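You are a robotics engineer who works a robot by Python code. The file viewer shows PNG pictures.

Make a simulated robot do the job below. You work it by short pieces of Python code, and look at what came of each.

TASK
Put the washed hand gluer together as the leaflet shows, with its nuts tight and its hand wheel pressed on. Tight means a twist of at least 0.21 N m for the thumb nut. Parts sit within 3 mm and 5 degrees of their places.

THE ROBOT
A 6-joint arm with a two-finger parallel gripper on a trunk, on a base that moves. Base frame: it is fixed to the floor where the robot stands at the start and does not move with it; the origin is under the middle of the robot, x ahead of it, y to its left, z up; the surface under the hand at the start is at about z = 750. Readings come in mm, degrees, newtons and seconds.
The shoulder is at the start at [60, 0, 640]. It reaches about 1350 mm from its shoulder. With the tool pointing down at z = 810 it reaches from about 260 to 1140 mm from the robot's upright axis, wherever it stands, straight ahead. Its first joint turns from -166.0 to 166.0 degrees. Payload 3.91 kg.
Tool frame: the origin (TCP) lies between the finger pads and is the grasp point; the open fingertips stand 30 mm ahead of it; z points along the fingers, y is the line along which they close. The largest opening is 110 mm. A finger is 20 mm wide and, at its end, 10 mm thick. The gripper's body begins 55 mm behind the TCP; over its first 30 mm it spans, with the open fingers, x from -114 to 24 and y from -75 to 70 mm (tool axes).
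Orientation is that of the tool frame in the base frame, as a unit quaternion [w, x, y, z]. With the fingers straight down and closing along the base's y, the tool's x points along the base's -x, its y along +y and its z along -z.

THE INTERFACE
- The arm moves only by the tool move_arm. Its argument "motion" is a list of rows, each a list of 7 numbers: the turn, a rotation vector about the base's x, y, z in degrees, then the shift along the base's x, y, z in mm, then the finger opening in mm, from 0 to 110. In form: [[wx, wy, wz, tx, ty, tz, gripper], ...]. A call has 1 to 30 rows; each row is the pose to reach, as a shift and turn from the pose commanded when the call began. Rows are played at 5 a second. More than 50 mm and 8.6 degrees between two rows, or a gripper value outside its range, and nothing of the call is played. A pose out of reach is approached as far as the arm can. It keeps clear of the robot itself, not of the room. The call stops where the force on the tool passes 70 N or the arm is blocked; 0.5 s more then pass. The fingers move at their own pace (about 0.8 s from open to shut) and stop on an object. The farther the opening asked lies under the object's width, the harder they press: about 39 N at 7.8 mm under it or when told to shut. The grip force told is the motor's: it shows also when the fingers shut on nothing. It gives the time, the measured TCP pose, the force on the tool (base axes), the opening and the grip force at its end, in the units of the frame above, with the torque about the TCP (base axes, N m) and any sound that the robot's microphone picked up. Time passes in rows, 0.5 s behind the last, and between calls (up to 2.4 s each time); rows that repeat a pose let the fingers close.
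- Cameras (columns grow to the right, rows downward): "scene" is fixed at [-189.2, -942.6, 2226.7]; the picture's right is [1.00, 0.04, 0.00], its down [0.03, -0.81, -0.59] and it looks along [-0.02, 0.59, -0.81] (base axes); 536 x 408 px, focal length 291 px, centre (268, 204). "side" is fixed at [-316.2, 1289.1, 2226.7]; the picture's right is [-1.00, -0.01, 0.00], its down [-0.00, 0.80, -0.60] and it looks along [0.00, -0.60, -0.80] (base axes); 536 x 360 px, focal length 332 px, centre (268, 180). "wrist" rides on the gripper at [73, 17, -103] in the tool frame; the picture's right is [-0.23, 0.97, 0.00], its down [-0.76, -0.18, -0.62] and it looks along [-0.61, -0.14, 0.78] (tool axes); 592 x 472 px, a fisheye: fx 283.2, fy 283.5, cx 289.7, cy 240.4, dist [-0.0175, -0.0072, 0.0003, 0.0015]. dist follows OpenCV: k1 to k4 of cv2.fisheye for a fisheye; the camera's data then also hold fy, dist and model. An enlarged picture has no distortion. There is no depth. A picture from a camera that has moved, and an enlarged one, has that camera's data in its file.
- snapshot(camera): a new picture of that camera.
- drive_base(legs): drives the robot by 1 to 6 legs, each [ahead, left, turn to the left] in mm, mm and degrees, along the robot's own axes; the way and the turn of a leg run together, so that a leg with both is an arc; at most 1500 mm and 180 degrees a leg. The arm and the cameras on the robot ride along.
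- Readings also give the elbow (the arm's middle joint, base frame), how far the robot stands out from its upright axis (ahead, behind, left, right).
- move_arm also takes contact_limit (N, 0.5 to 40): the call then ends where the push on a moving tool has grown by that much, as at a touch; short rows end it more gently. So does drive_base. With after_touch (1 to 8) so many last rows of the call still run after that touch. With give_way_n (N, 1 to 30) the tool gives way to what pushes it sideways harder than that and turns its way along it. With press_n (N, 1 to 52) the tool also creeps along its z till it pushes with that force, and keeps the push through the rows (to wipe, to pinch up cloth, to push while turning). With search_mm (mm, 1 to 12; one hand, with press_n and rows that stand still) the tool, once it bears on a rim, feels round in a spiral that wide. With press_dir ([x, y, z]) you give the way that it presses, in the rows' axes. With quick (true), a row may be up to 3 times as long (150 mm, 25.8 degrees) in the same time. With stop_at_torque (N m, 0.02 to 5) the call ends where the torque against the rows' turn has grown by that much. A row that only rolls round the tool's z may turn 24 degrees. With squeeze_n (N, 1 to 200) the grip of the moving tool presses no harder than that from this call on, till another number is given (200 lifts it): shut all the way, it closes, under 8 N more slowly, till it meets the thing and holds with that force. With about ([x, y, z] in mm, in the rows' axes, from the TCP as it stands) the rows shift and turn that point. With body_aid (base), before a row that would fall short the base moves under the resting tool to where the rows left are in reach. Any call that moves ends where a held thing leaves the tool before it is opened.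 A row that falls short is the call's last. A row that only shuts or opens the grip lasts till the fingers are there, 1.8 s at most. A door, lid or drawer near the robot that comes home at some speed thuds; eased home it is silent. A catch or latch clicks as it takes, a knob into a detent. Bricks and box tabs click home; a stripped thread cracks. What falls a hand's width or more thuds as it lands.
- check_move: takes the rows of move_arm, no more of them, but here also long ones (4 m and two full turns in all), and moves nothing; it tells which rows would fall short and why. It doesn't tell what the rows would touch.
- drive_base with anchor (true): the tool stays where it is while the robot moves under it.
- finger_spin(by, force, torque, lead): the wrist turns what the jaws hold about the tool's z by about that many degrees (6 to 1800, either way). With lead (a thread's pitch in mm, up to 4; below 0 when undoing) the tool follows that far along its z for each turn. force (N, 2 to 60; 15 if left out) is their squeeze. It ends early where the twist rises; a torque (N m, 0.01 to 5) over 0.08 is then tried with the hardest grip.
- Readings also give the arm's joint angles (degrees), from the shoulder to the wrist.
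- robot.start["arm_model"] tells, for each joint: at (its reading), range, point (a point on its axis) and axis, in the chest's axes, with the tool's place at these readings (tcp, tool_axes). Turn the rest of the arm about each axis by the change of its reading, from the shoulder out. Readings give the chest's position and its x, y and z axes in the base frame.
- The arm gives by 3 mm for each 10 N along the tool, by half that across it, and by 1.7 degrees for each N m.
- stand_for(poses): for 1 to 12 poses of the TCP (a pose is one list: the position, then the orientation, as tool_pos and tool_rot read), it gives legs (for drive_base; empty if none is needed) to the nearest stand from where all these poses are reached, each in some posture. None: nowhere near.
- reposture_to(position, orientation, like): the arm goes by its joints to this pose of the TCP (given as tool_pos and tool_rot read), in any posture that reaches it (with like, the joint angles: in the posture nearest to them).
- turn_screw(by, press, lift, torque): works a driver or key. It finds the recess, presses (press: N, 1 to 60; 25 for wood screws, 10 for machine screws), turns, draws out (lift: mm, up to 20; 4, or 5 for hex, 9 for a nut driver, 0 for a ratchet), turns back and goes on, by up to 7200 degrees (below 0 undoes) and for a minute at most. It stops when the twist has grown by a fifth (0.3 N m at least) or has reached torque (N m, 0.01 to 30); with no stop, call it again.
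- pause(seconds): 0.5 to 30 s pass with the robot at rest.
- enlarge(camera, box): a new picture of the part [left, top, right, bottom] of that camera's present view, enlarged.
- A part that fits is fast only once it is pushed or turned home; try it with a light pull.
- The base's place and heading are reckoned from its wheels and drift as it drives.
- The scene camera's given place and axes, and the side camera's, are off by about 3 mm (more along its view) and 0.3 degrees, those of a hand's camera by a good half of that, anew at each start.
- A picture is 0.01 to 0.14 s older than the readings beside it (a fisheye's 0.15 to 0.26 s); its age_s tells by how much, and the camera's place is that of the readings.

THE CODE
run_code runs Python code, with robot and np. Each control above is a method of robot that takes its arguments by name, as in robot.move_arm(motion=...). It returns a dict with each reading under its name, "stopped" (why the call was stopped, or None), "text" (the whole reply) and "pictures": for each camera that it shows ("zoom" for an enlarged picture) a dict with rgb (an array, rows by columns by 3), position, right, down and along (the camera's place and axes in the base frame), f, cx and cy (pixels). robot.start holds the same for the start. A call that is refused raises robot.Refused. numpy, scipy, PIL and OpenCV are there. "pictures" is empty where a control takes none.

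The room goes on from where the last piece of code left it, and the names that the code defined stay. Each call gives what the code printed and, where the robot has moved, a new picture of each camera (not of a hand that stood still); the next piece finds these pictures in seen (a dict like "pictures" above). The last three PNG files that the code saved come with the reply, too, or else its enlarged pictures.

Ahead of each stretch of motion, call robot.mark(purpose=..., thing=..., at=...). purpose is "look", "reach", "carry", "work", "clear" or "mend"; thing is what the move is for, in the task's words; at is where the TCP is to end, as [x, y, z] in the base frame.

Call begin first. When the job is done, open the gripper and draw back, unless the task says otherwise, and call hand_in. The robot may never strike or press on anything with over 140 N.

Request:
begin()

```text
The code runs in /workdir/runs/start0.
clock: 0.0
tool_pos: [606.0, 330.2, 1151.8]
tool_rot: [-0.001, 0.0, 1.0, 0.0]
ft_force: [0.0, -0.1, 0.2]
ft_torque: [0.02, -0.01, -0.01]
finger_gap: 109.8
gripper_force: 0.0
joint angles: [-31.3, 5.2, 0.0, 75.7, -0.1, 99.0, 31.3]
elbow: [145.9, 51.8, 1226.3]
robot x, y, heading: [2.2, 0.5, 0.0]
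stands out: [727.0, 305.0, 400.0, 305.0]
chest position: [62.1, -0.2, 638.7]
chest axes: [[1.0, 0.0, -0.0031], [0.0, 1.0, -0.0013], [0.0031, 0.0013, 1.0]]
at 0 s; pictures: scene, wrist, side
```

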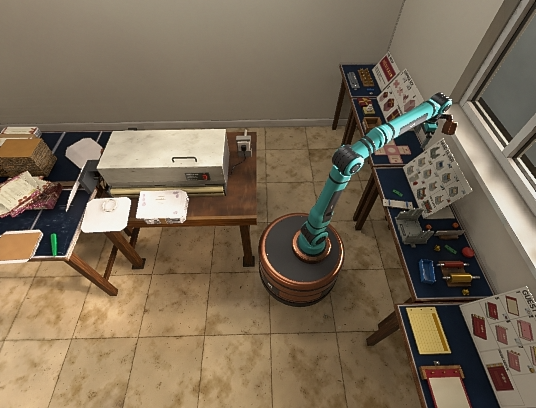

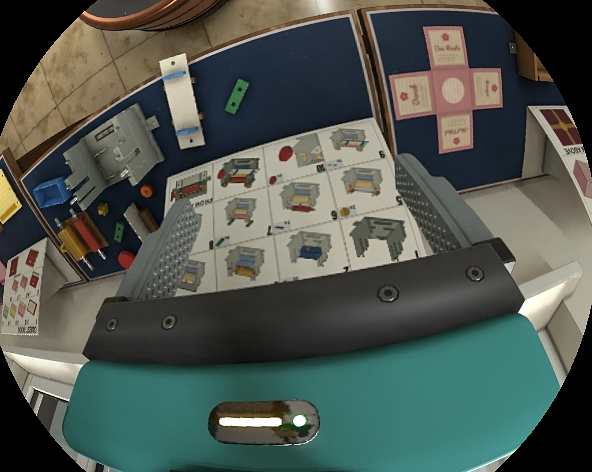

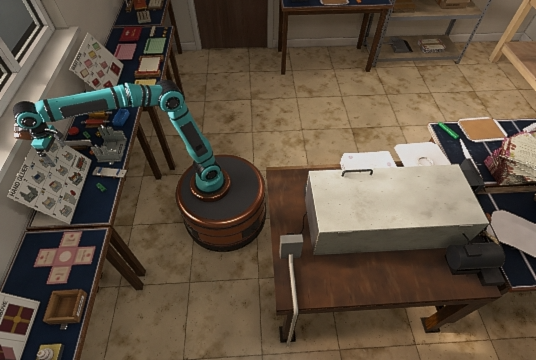

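```python
import numpy as np, cv2
from PIL import Image
print(robot.start.keys())
print(robot.start['arm_model'])
for k,v in robot.start['pictures'].items():
    print(k,{a:b for a,b in v.items() if a!='rgb'})
def save(rgb,name):
    Image.fromarray(rgb).save(name)
r=robot.enlarge(camera='wrist',box=[150,110,430,310])
print(r['text'])
z=r['pictures']['zoom']; print({a:b for a,b in z.items() if a!='rgb'}, z['rgb'].shape)
save(np.rot90(z['rgb'],2).copy(),'a.png')
r=robot.enlarge(camera='side',box=[0,130,110,230]); save(r['pictures']['zoom']['rgb'],'b.png')
r=robot.enlarge(camera='scene',box=[375,180,495,310]); save(r['pictures']['zoom']['rgb'],'c.png')
```

```text
dict_keys(['stopped', 'text', 'clock', 'tool_pos', 'tool_rot', 'ft_force', 'ft_torque', 'finger_gap', 'gripper_force', 'joint angles', 'elbow', 'robot x, y, heading', 'stands out', 'chest position', 'chest axes', 'pictures', 'arm_model'])
{'at': [-31.29, 5.24, 0.0, 75.66, -0.05, 98.99, 31.28], 'range': [[-164.0, 164.0], [-84.0, 118.0], [0.0, 0.0], [2.0, 147.0], [-164.0, 164.0], [-115.0, 115.0], [-172.0, 172.0]], 'point': [[-1.5, -0.6, -149.3], [-2.0, -0.8, 0.7], [11.4, 7.4, 177.9], [81.8, 50.4, 587.1], [223.1, 136.3, 661.1], [536.9, 327.1, 721.2], [537.2, 327.2, 651.2]], 'axis': [[0.0031, 0.0013, -1.0], [-0.5193, 0.8546, -0.0005], [0.0, 0.0, 0.0], [-0.5193, 0.8546, -0.0005], [0.8433, 0.5126, 0.1615], [-0.5192, 0.8546, -0.0014], [0.0052, 0.0016, -1.0]], 'slides': [False, False, False, False, False, False, False], 'tcp': [538.0, 327.4, 516.2], 'tool_axes': [[-1.0, 0.0, -0.0052], [0.0, 1.0, 0.0016], [0.0052, 0.0016, -1.0]]}
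scene {'position': array([-189.2, -942.6, 2226.7]), 'right': array([0.9993, 0.0364, 0.    ]), 'down': array([ 0.0294, -0.8081, -0.5883]), 'along': array([-0.0214,  0.5879, -0.8087]), 'f': 290.6, 'cx': 268.0, 'cy': 204.0, 'age_s': 0.065}
wrist {'position': array([ 532.9,  348.4, 1254.9]), 'right': array([ 0.2273,  0.9738, -0.0014]), 'down': array([ 0.7618, -0.177 ,  0.6232]), 'along': array([ 0.6066, -0.1427, -0.7821]), 'f': 283.2, 'cx': 289.7, 'cy': 240.4, 'fy': 283.5, 'dist': array([-0.0175, -0.0072,  0.0003,  0.0015]), 'model': 'fisheye', 'age_s': 0.228}
side {'position': array([-316.2, 1289.1, 2226.7]), 'right': array([-1.   , -0.005,  0.   ]), 'down': array([-0.004 ,  0.7984, -0.6021]), 'along': array([ 0.003 , -0.6021, -0.7984]), 'f': 331.7, 'cx': 268.0, 'cy': 180.0, 'age_s': 0.111}
1.76 times; it has an f, cx and cy of its own
{'position': array([ 532.9,  348.4, 1254.9]), 'right': array([ 0.2273,  0.9738, -0.0014]), 'down': array([ 0.7618, -0.177 ,  0.6232]), 'along': array([ 0.6066, -0.1427, -0.7821]), 'f': 498.1, 'cx': 295.0, 'cy': 364.8, 'age_s': 0.228} (592, 592, 3)
at 0 s; pictures: a.png, b.png, c.png
```

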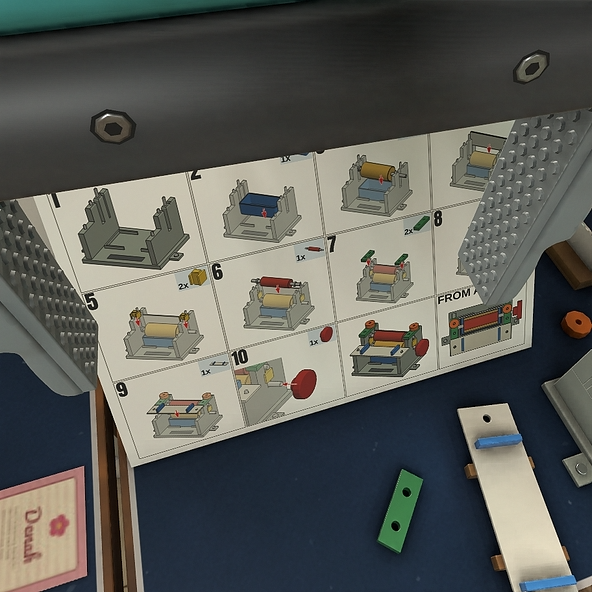

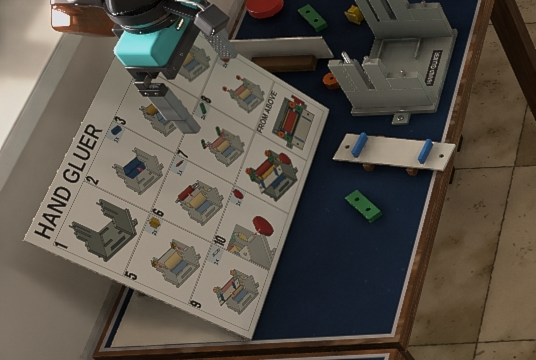

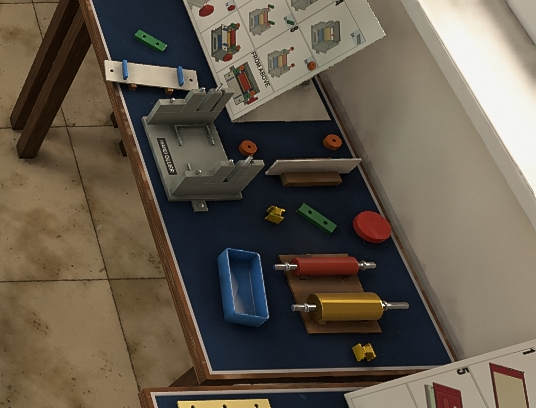

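```python
def zoom(cam,box,name=None,rot=0,scale=1):
    r=robot.enlarge(camera=cam,box=box)
    z=r['pictures']['zoom']
    if name:
        im=np.rot90(z['rgb'],rot).copy()
        if scale!=1: im=cv2.resize(im,None,fx=scale,fy=scale,interpolation=cv2.INTER_CUBIC)
        save(im,name)
    return z
z=zoom('wrist',[325,195,415,285],'a.png',2,1.5)
z=zoom('wrist',[265,195,355,285],'b.png',2,1.5)
z=zoom('wrist',[195,205,285,295],'c.png',2,1.5)
```

```text
at 0 s; pictures: a.png, b.png, c.png
```

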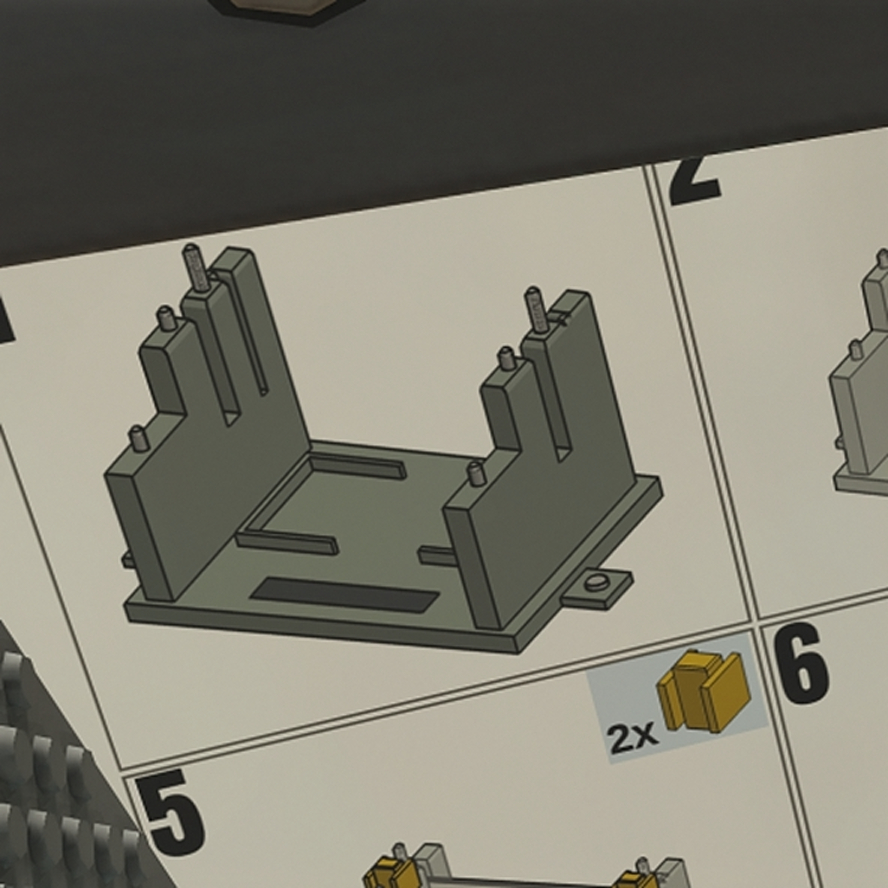

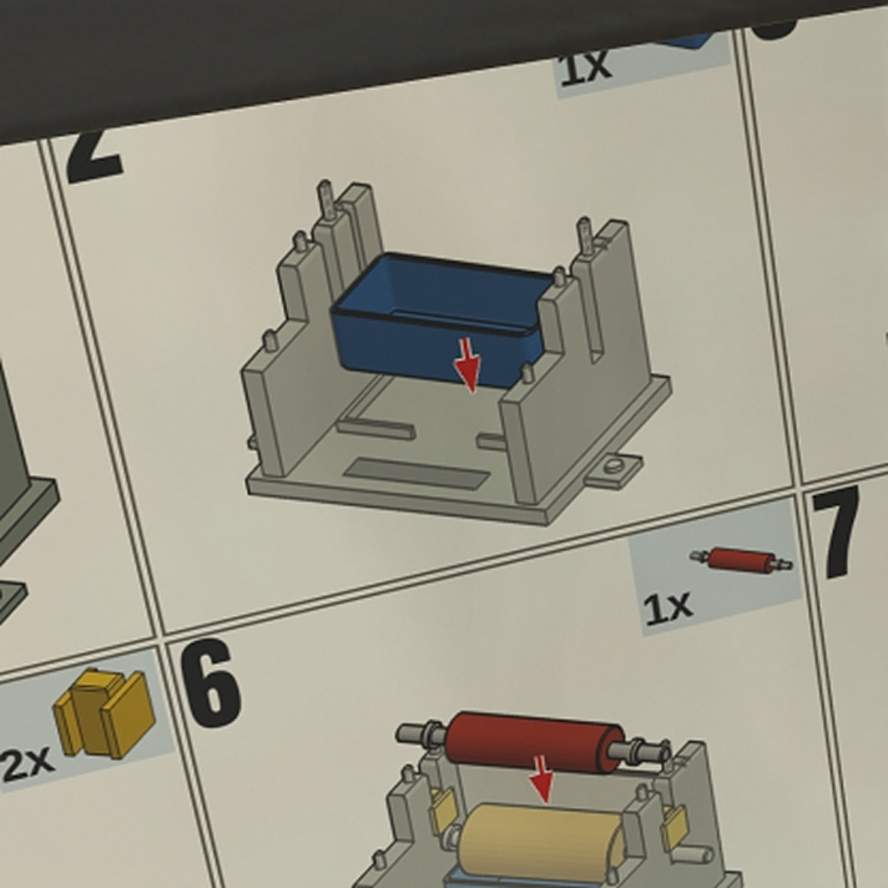

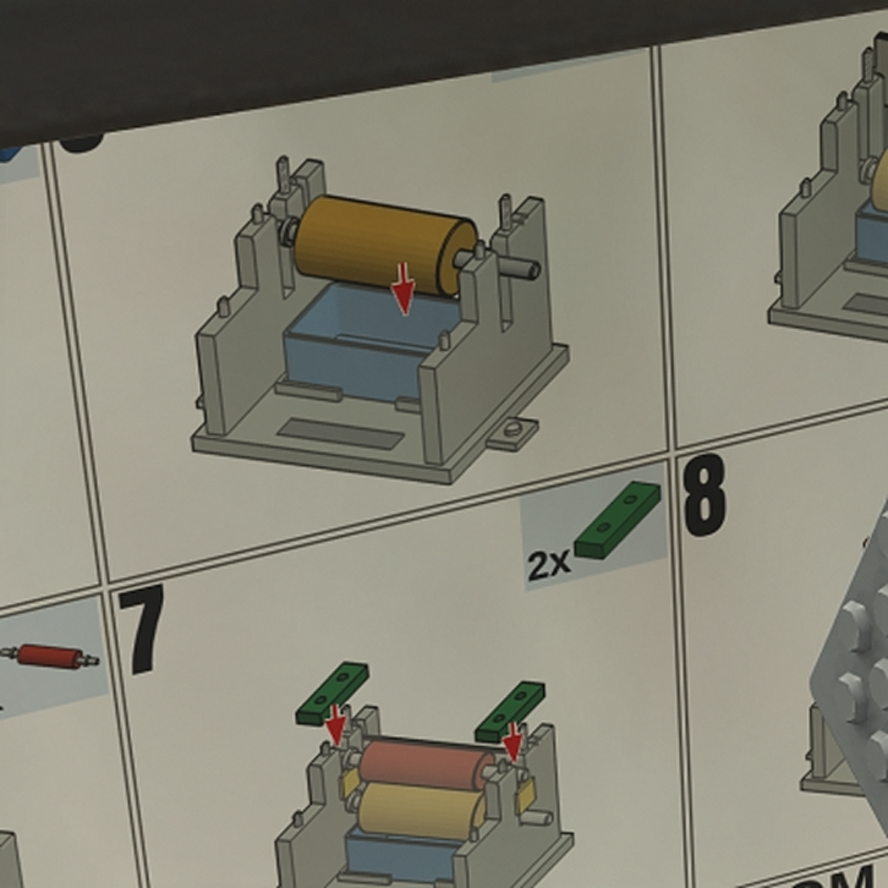

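```python
z=zoom('wrist',[310,115,400,205],'a.png',2,1.5)
z=zoom('wrist',[260,125,350,215],'b.png',2,1.5)
z=zoom('wrist',[160,135,270,235],'c.png',2,1.5)
```

```text
at 0 s; pictures: a.png, b.png, c.png
```

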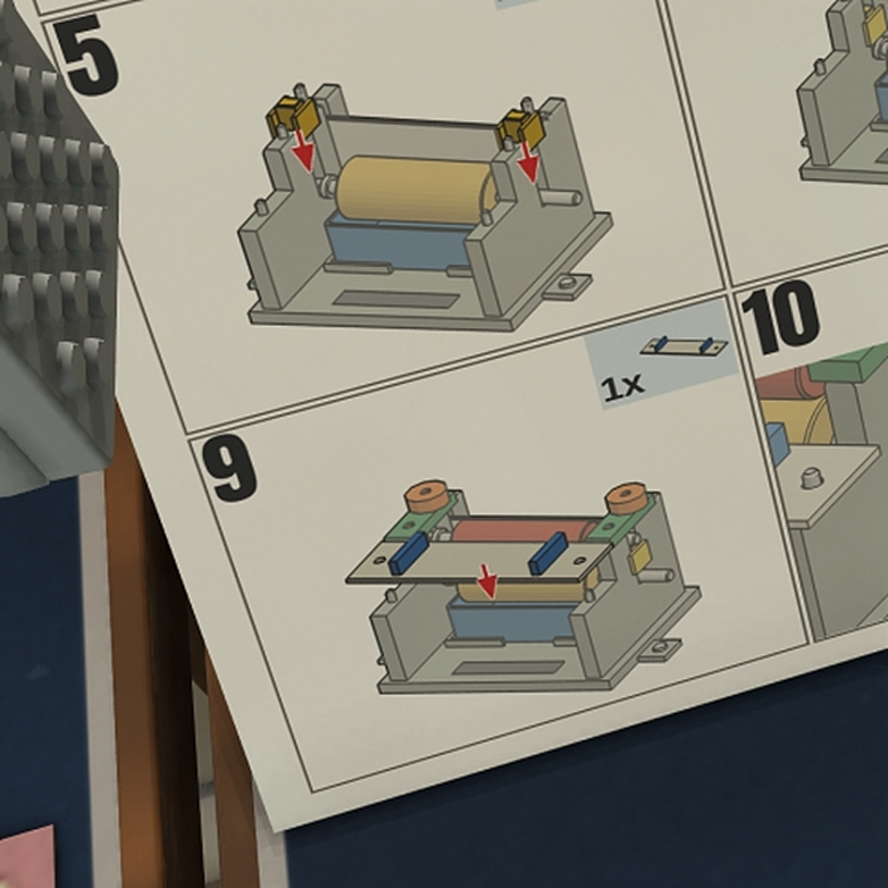

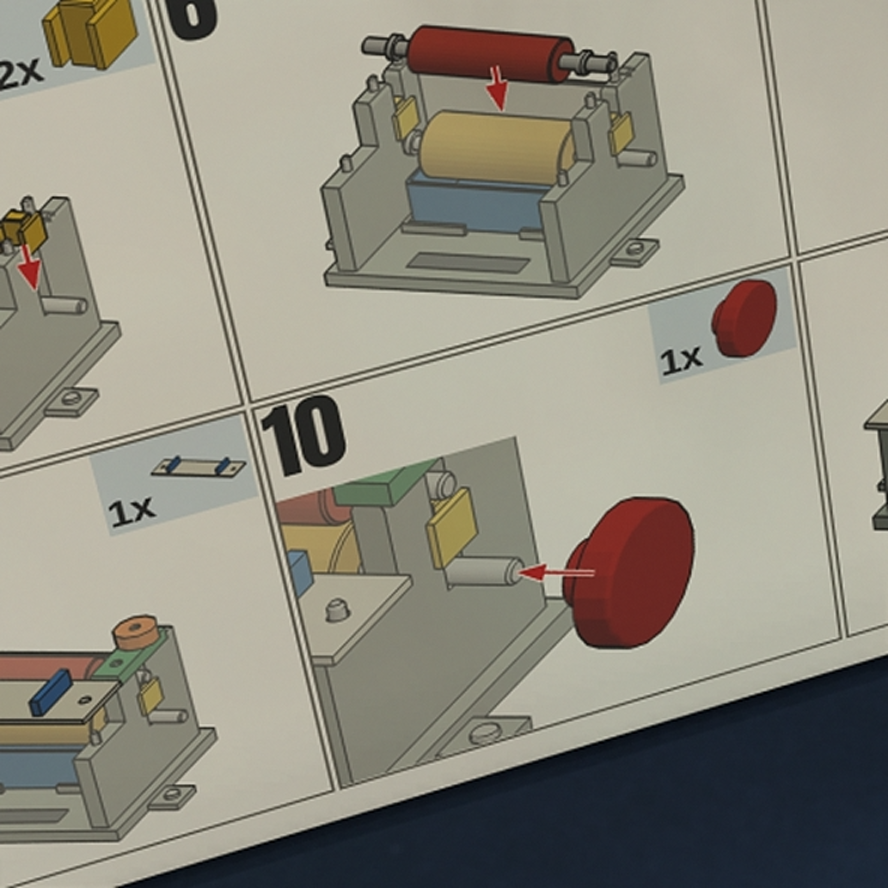

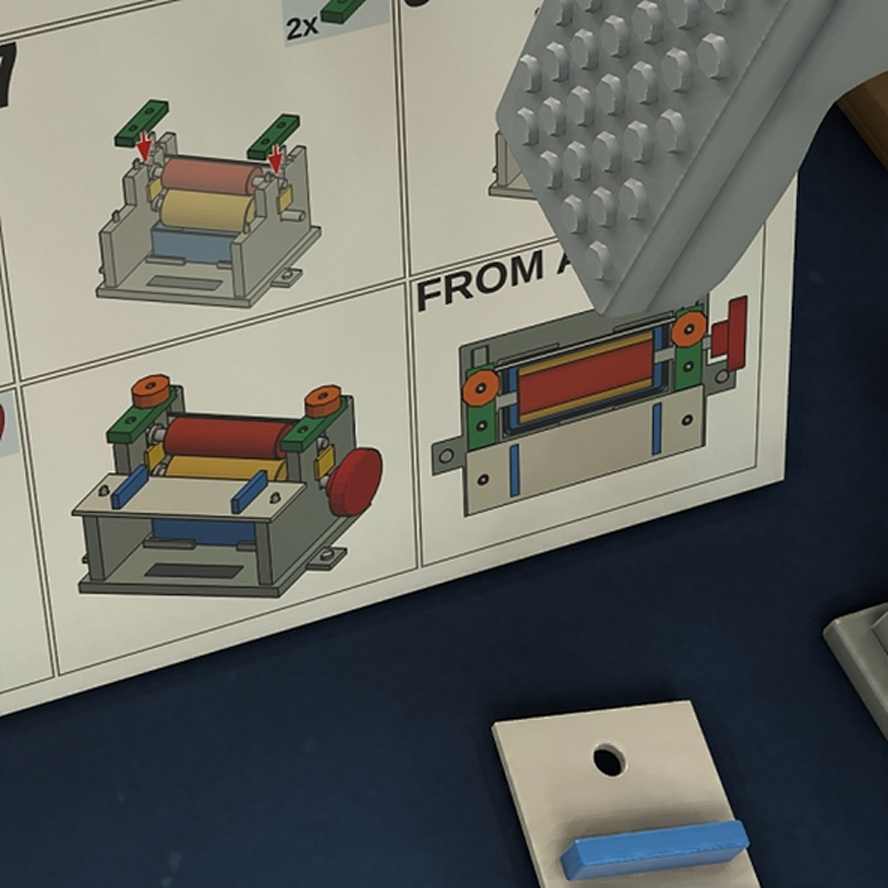

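```python
z=zoom('scene',[415,165,475,220],'a.png',0,2)
z=zoom('side',[25,130,85,175],'b.png',0,2)
z=zoom('wrist',[30,80,180,280],'c.png',2,1.6)
```

```text
at 0 s; pictures: a.png, b.png, c.png
```

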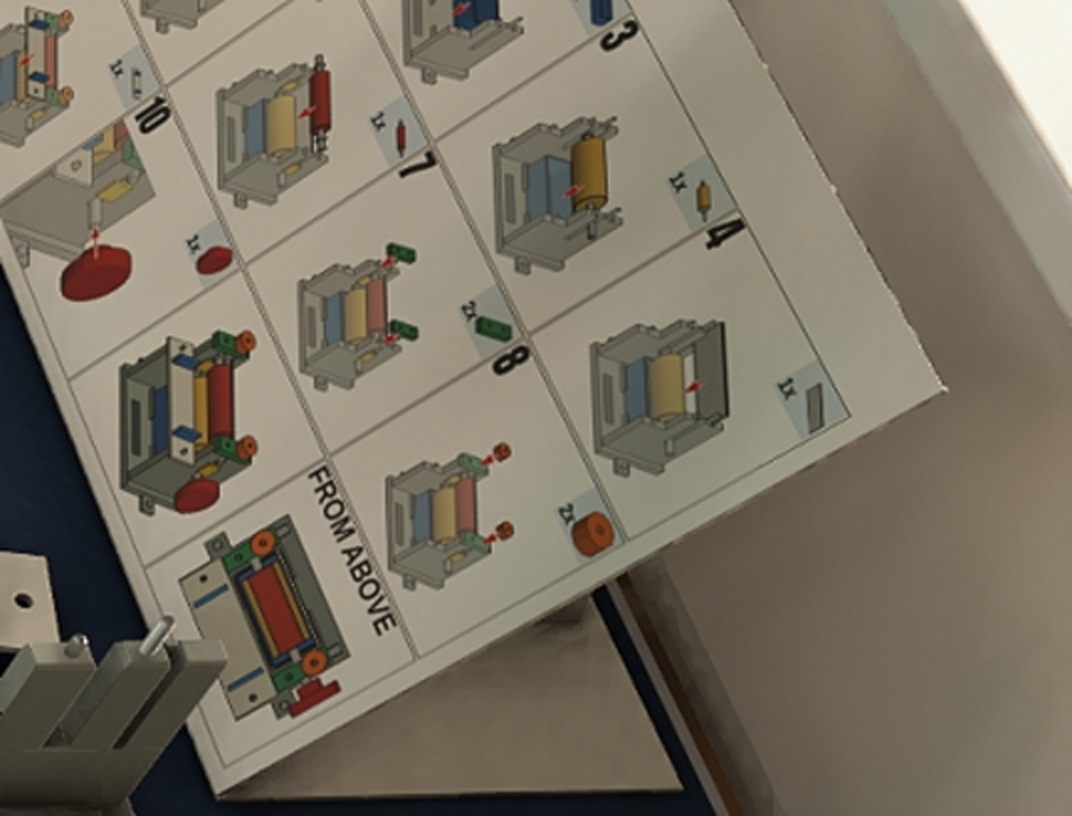

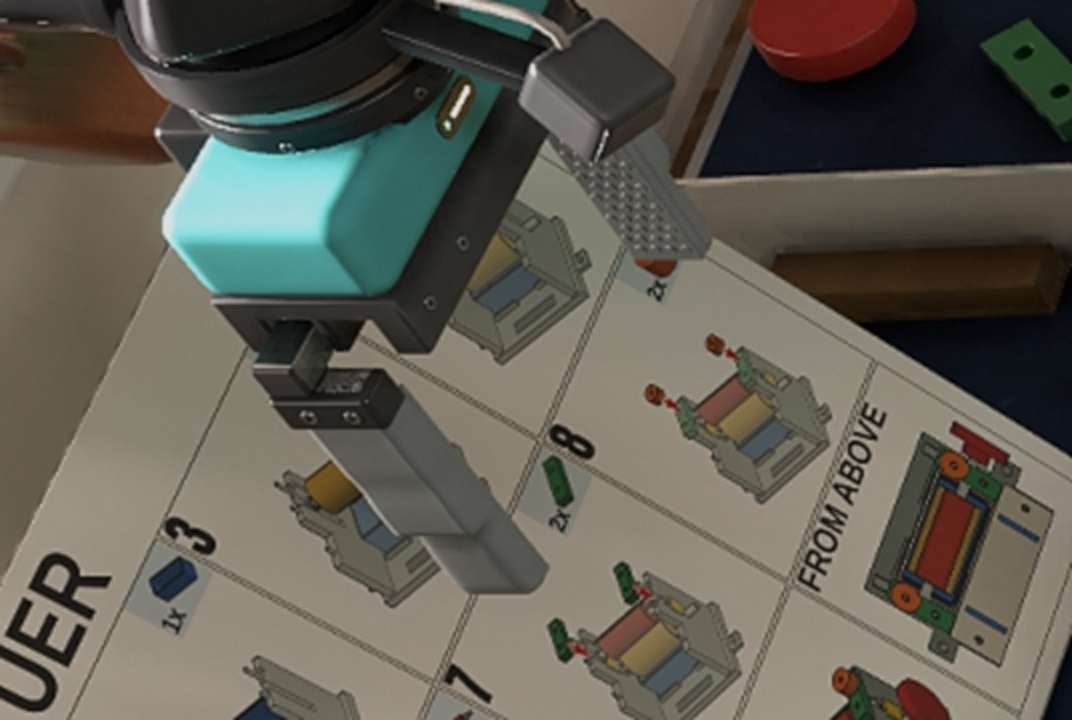

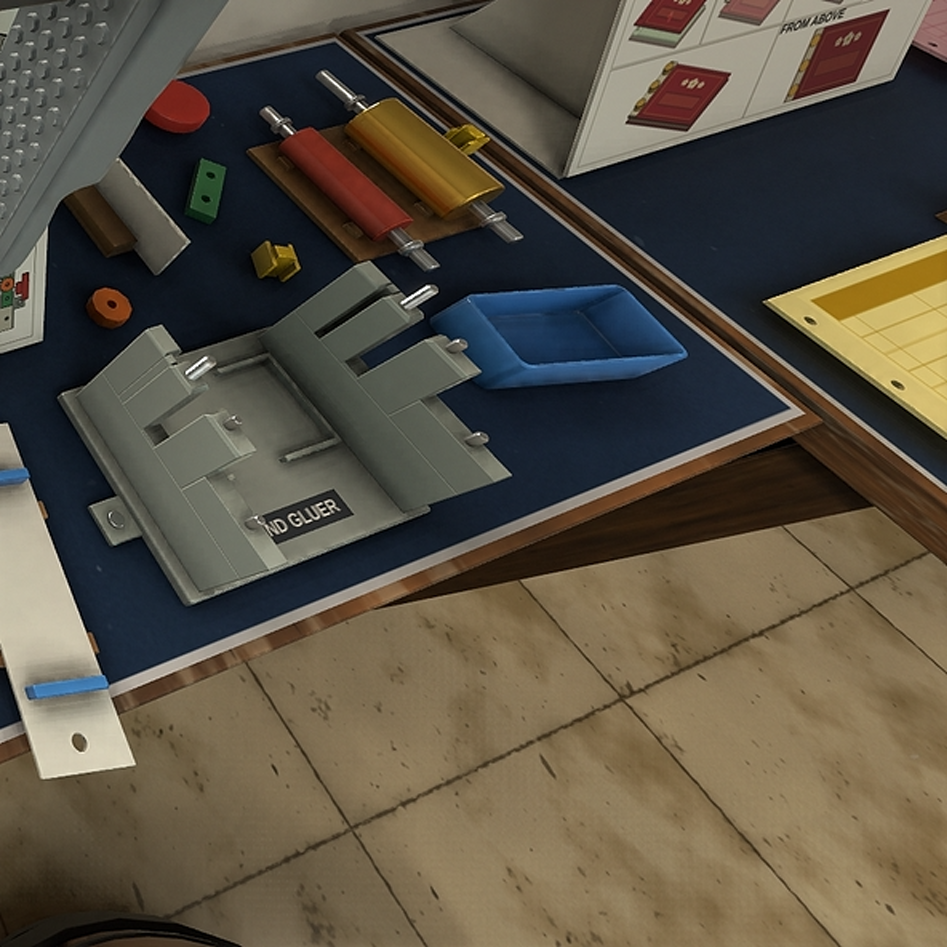

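```python
from scipy.spatial.transform import Rotation as Rot
def ray(z,u,v):
    if z.get('model')=='fisheye':
        K=np.array([[z['f'],0,z['cx']],[0,z['fy'],z['cy']],[0,0,1.]])
        p=cv2.fisheye.undistortPoints(np.array([[[u,v]]],float),K,np.array(z['dist']))[0,0]
        d=p[0]*z['right']+p[1]*z['down']+z['along']
    else:
        d=(u-z['cx'])/z['f']*np.array(z['right'])+(v-z['cy'])/z['f']*np.array(z['down'])+np.array(z['along'])
    return np.array(z['position'],float),d/np.linalg.norm(d)
def proj(z,P):
    P=np.atleast_2d(np.array(P,float))-z['position']
    c=np.stack([P@z['right'],P@z['down'],P@z['along']],1)
    if z.get('model')=='fisheye':
        r=np.hypot(c[:,0],c[:,1]); th=np.arctan2(r,c[:,2]); k=z['dist']
        td=th*(1+k[0]*th**2+k[1]*th**4+k[2]*th**6+k[3]*th**8)
        o=np.stack([z['cx']+z['f']*td*c[:,0]/np.maximum(r,1e-9),z['cy']+z['fy']*td*c[:,1]/np.maximum(r,1e-9)],1)
    else:
        o=np.stack([z['cx']+z['f']*c[:,0]/c[:,2],z['cy']+z['f']*c[:,1]/c[:,2]],1)
    return o[0] if len(o)==1 else o
def onz(z,u,v,h):
    o,d=ray(z,u,v); return o+d*(h-o[2])/d[2]
def tri(obs):
    A=np.zeros((3,3));b=np.zeros(3)
    for z,u,v in obs:
        o,d=ray(z,u,v); M=np.eye(3)-np.outer(d,d); A+=M; b+=M@o
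    P=np.linalg.solve(A,b)
    res=[]
    for z,u,v in obs:
        o,d=ray(z,u,v); res.append(np.linalg.norm(np.cross(P-o,d)))
    return P,np.round(res,2)
def Z(cam,box,name=None,scale=2,grid=True):
    """enlarged picture, upscaled, with camera data matching the upscaled pixels"""
    z=dict(robot.enlarge(camera=cam,box=[int(round(b)) for b in box])['pictures']['zoom'])
    if scale!=1:
        z['rgb']=cv2.resize(z['rgb'],None,fx=scale,fy=scale,interpolation=cv2.INTER_CUBIC)
        z['f']*=scale; z['cx']=(z['cx'])*scale; z['cy']=(z['cy'])*scale
    if name: show(z,name,grid)
    return z
def show(z,name,grid=True,pts=None,lines=None,gain=1.0):
    im=np.clip(z['rgb'].astype(float)*gain,0,255).astype(np.uint8).copy()
    H,W=im.shape[:2]
    if grid:
        for x in range(0,W,100):
            cv2.line(im,(x,0),(x,8),(255,255,0),1); cv2.putText(im,str(x),(x+2,18),0,0.4,(255,255,0),1)
        for y in range(100,H,100):
            cv2.line(im,(0,y),(8,y),(255,255,0),1); cv2.putText(im,str(y),(10,y+4),0,0.4,(255,255,0),1)
    if pts is not None:
        for P in pts:
            u,v=proj(z,P)
            if abs(u)<5000 and abs(v)<5000: cv2.drawMarker(im,(int(round(u)),int(round(v))),(255,0,255),cv2.MARKER_CROSS,9,1)
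    if lines is not None:
        for L in lines:
            q=proj(z,np.array(L))
            if np.abs(q).max()<20000: cv2.polylines(im,[np.round(q*16).astype(np.int32)],False,(0,255,255),1,cv2.LINE_AA,4)
    save(im,name)
np.set_printoptions(precision=2,suppress=True,linewidth=150)
s1=Z('scene',[390,198,440,236],'a.png')
d1=Z('side',[80,125,136,170],'b.png',2.4)
w1=Z('wrist',[60,100,165,212],'c.png',1.8)
for z in (s1,d1,w1): print(z['f'],z['cx'],z['cy'],z['rgb'].shape,z['along'])
```

```text
6231.4 -2615.6 129.2 (816, 1072, 3) [-0.02  0.59 -0.81]
6369.12 3715.2 1056.0 (864, 1286, 3) [ 0.  -0.6 -0.8]
1378.2600000000002 1719.9 1132.38 (1066, 1066, 3) [ 0.61 -0.14 -0.78]
at 0 s; pictures: a.png, b.png, c.png
```

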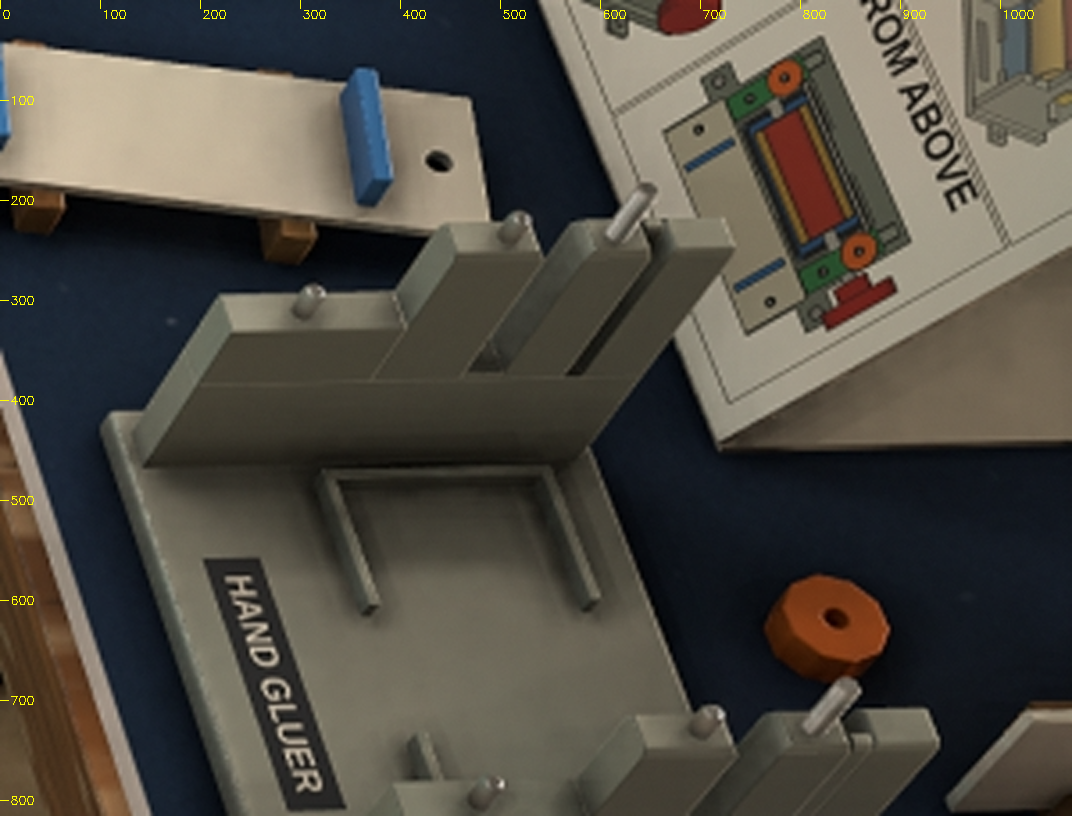

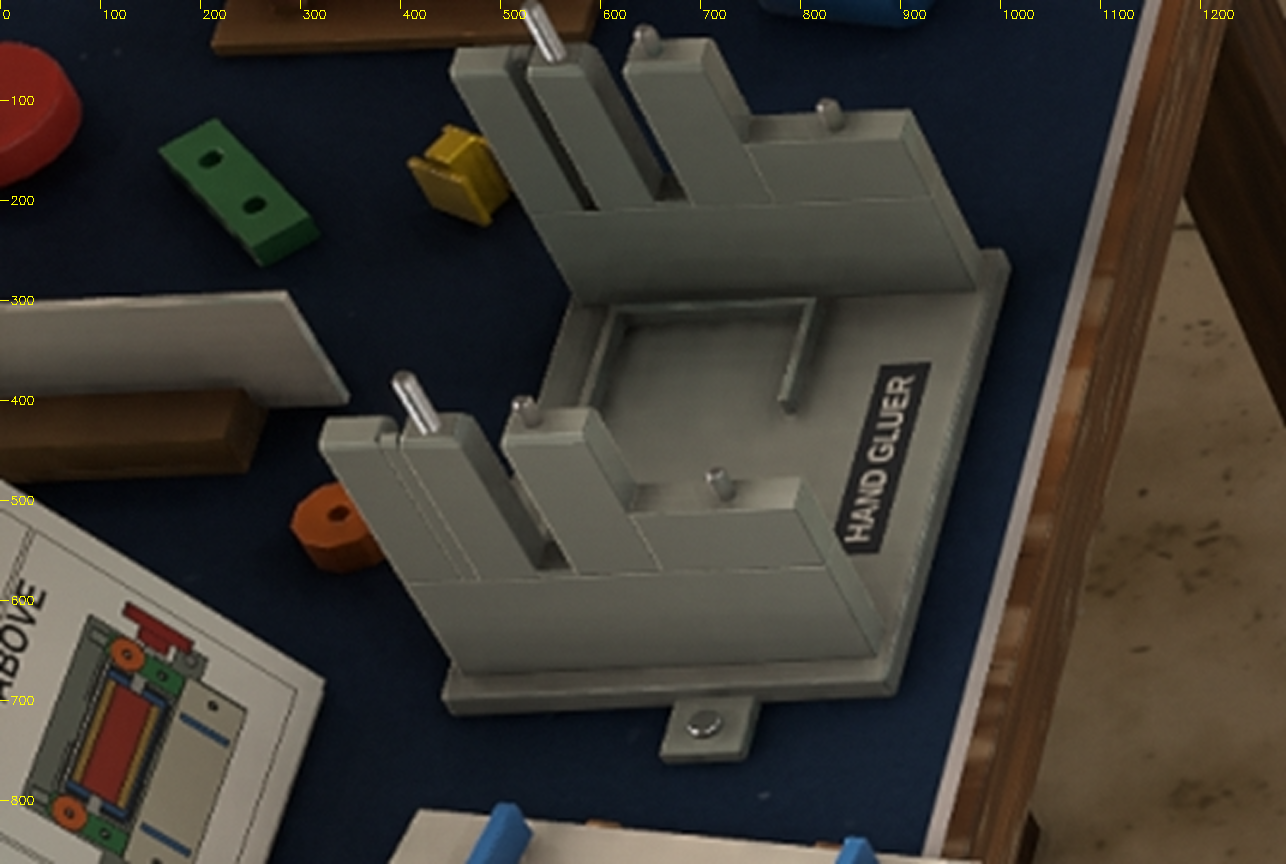

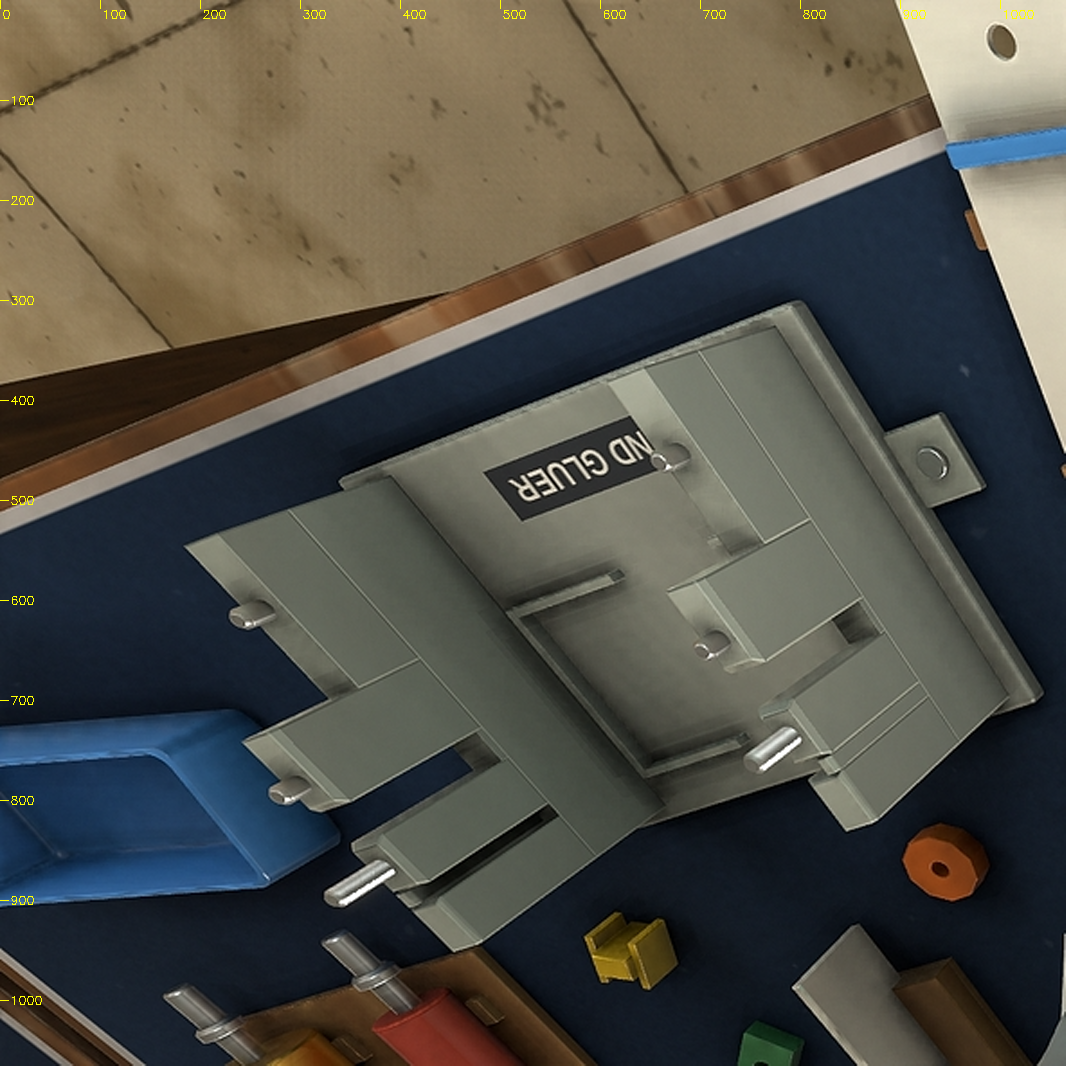

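```python
pts={'Lstud':((648,190),(402,378),(753,762)),'Rstud':((848,685),(533,5),(335,898)),
'Lpin':((519,217),(522,402),(703,651)),'Rpin':((711,712),(644,31),(279,794)),
'Ltp':((315,291),(715,474),(659,462)),'Rtp':((493,783),(826,105),(238,617)),
'nut1':((836,618),(339,514),(940,868))}
for k,(a,b,c) in pts.items():
    print(k,*tri([(s1,*a),(d1,*b),(w1,*c)]), '| sc+side',*tri([(s1,*a),(d1,*b)]), '| sc+w',*tri([(s1,*a),(w1,*c)]))
s2=Z('scene',[412,244,482,299],'a.png')
d2=Z('side',[55,95,125,145],'b.png',2.4)
w2=Z('wrist',[35,170,150,280],'c.png',1.8)
```

```text
Lstud [633.41  43.39 887.96] [3.16 4.09 6.84] | sc+side [637.01  42.1  888.53] [0.83 0.83] | sc+w [632.02  43.14 886.03] [4.88 4.88]
Rstud [ 642.35 -108.52  888.01] [2.65 4.28 6.68] | sc+side [ 645.49 -109.66  889.22] [1.02 1.02] | sc+w [ 640.92 -108.66  886.12] [4.58 4.58]
Lpin [604.32  41.95 876.62] [2.95 3.86 6.29] | sc+side [607.68  40.52 876.93] [0.91 0.91] | sc+w [603.    41.72 874.68] [4.46 4.46]
Rpin [ 613.33 -109.88  876.28] [2.69 4.72 6.95] | sc+side [ 616.86 -111.17  877.06] [1.38 1.38] | sc+w [ 611.59 -110.26  874.32] [4.67 4.67]
Ltp [561.97  39.52 844.1 ] [3.51 3.54 6.43] | sc+side [565.65  37.89 843.75] [0.62 0.62] | sc+w [560.6   39.15 842.35] [4.81 4.81]
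Rtp [ 571.03 -112.38  843.54] [3.38 4.52 7.3 ] | sc+side [ 575.01 -113.98  843.7 ] [1.09 1.09] | sc+w [ 569.23 -112.92  841.67] [5.17 5.17]
nut1 [719.89 -12.04 767.71] [3.03 4.52 7.21] | sc+side [723.67 -13.03 768.42] [1.02 1.02] | sc+w [718.34 -12.33 765.73] [5.02 5.02]
at 0 s; pictures: a.png, b.png, c.png
```

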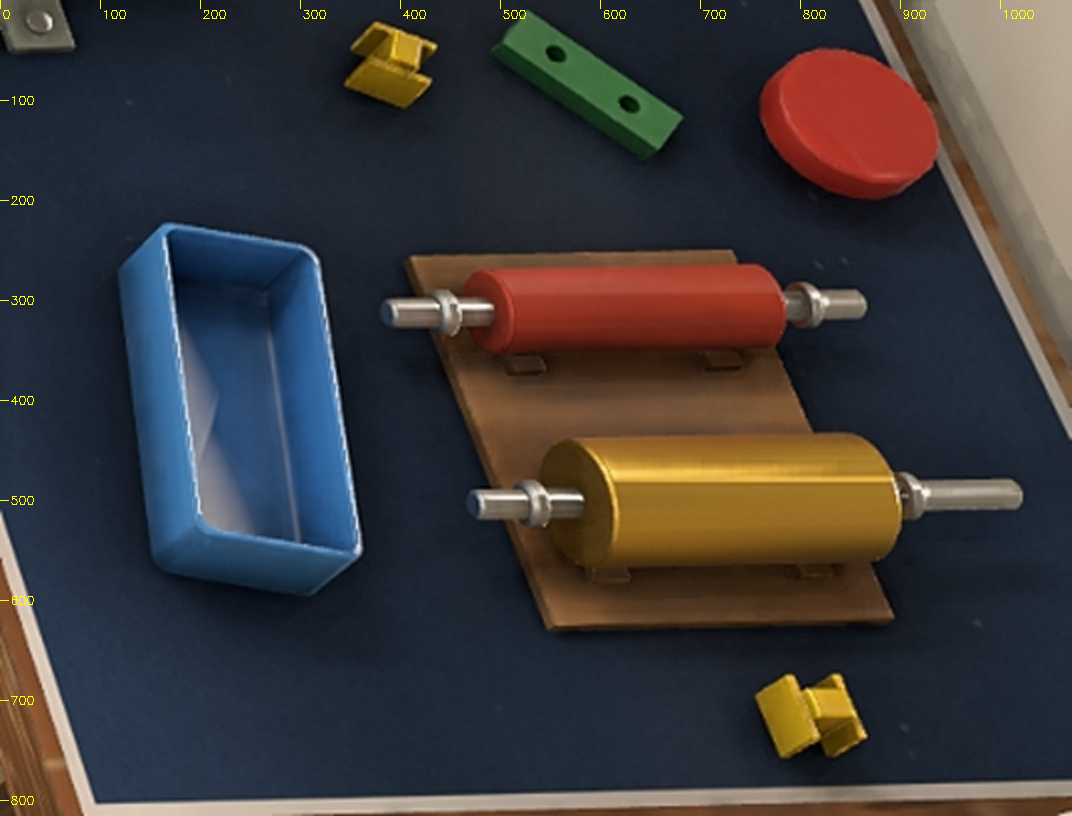

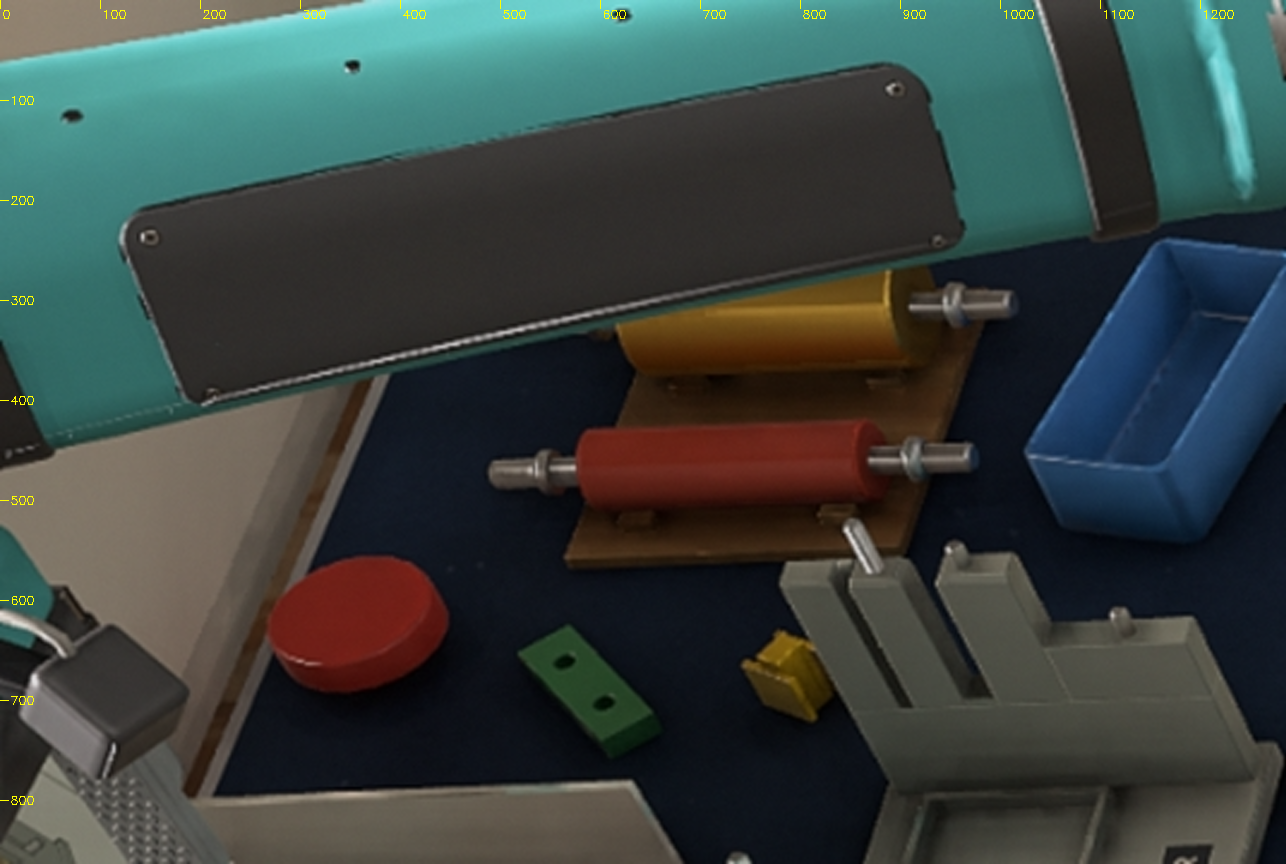

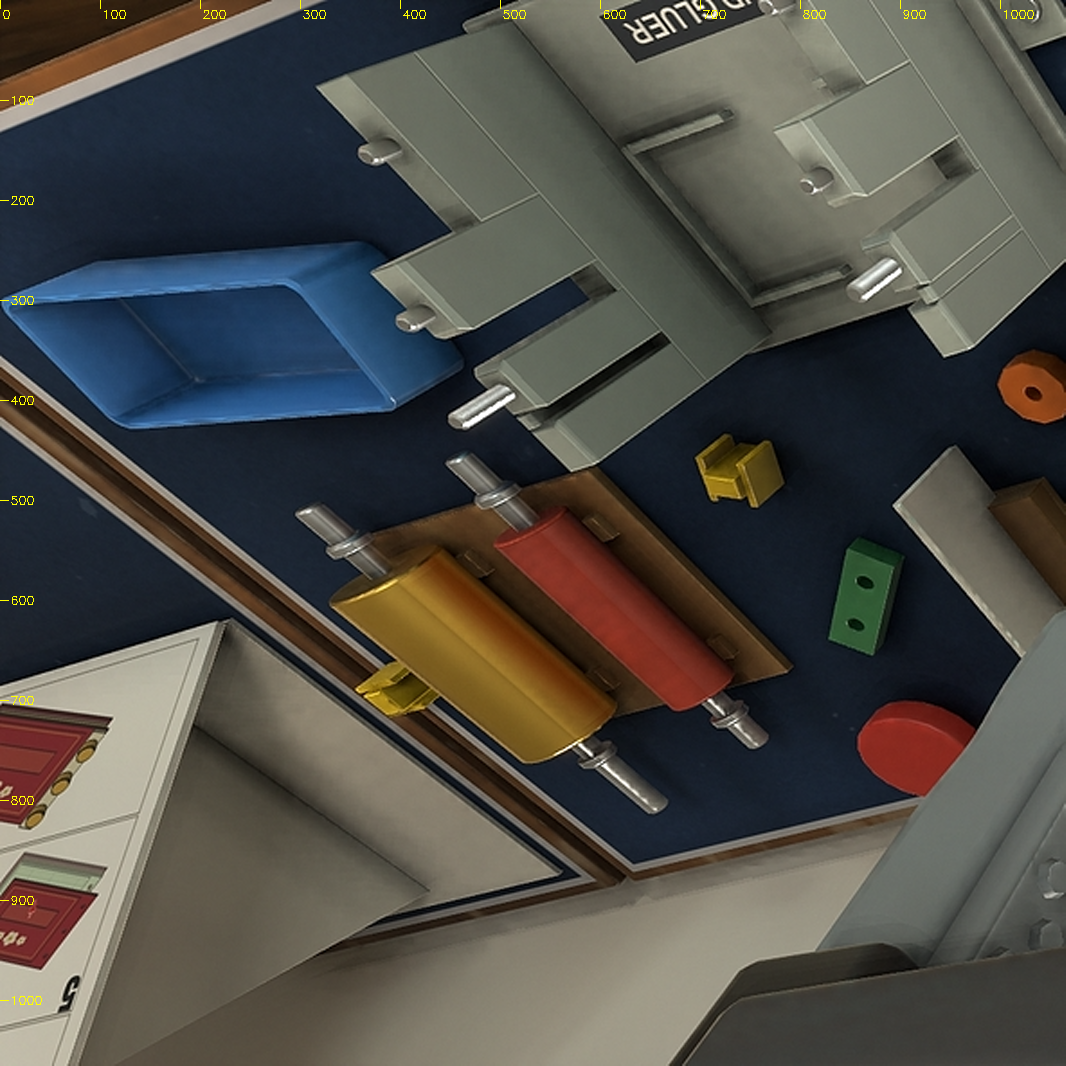

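```python
g1=Z('scene',[410,88,475,148],'a.png')
g2=Z('side',[0,95,75,165],'b.png',2.4)
g3=Z('scene',[430,200,490,246],'c.png')
```

```text
at 0 s; pictures: a.png, b.png, c.png
```

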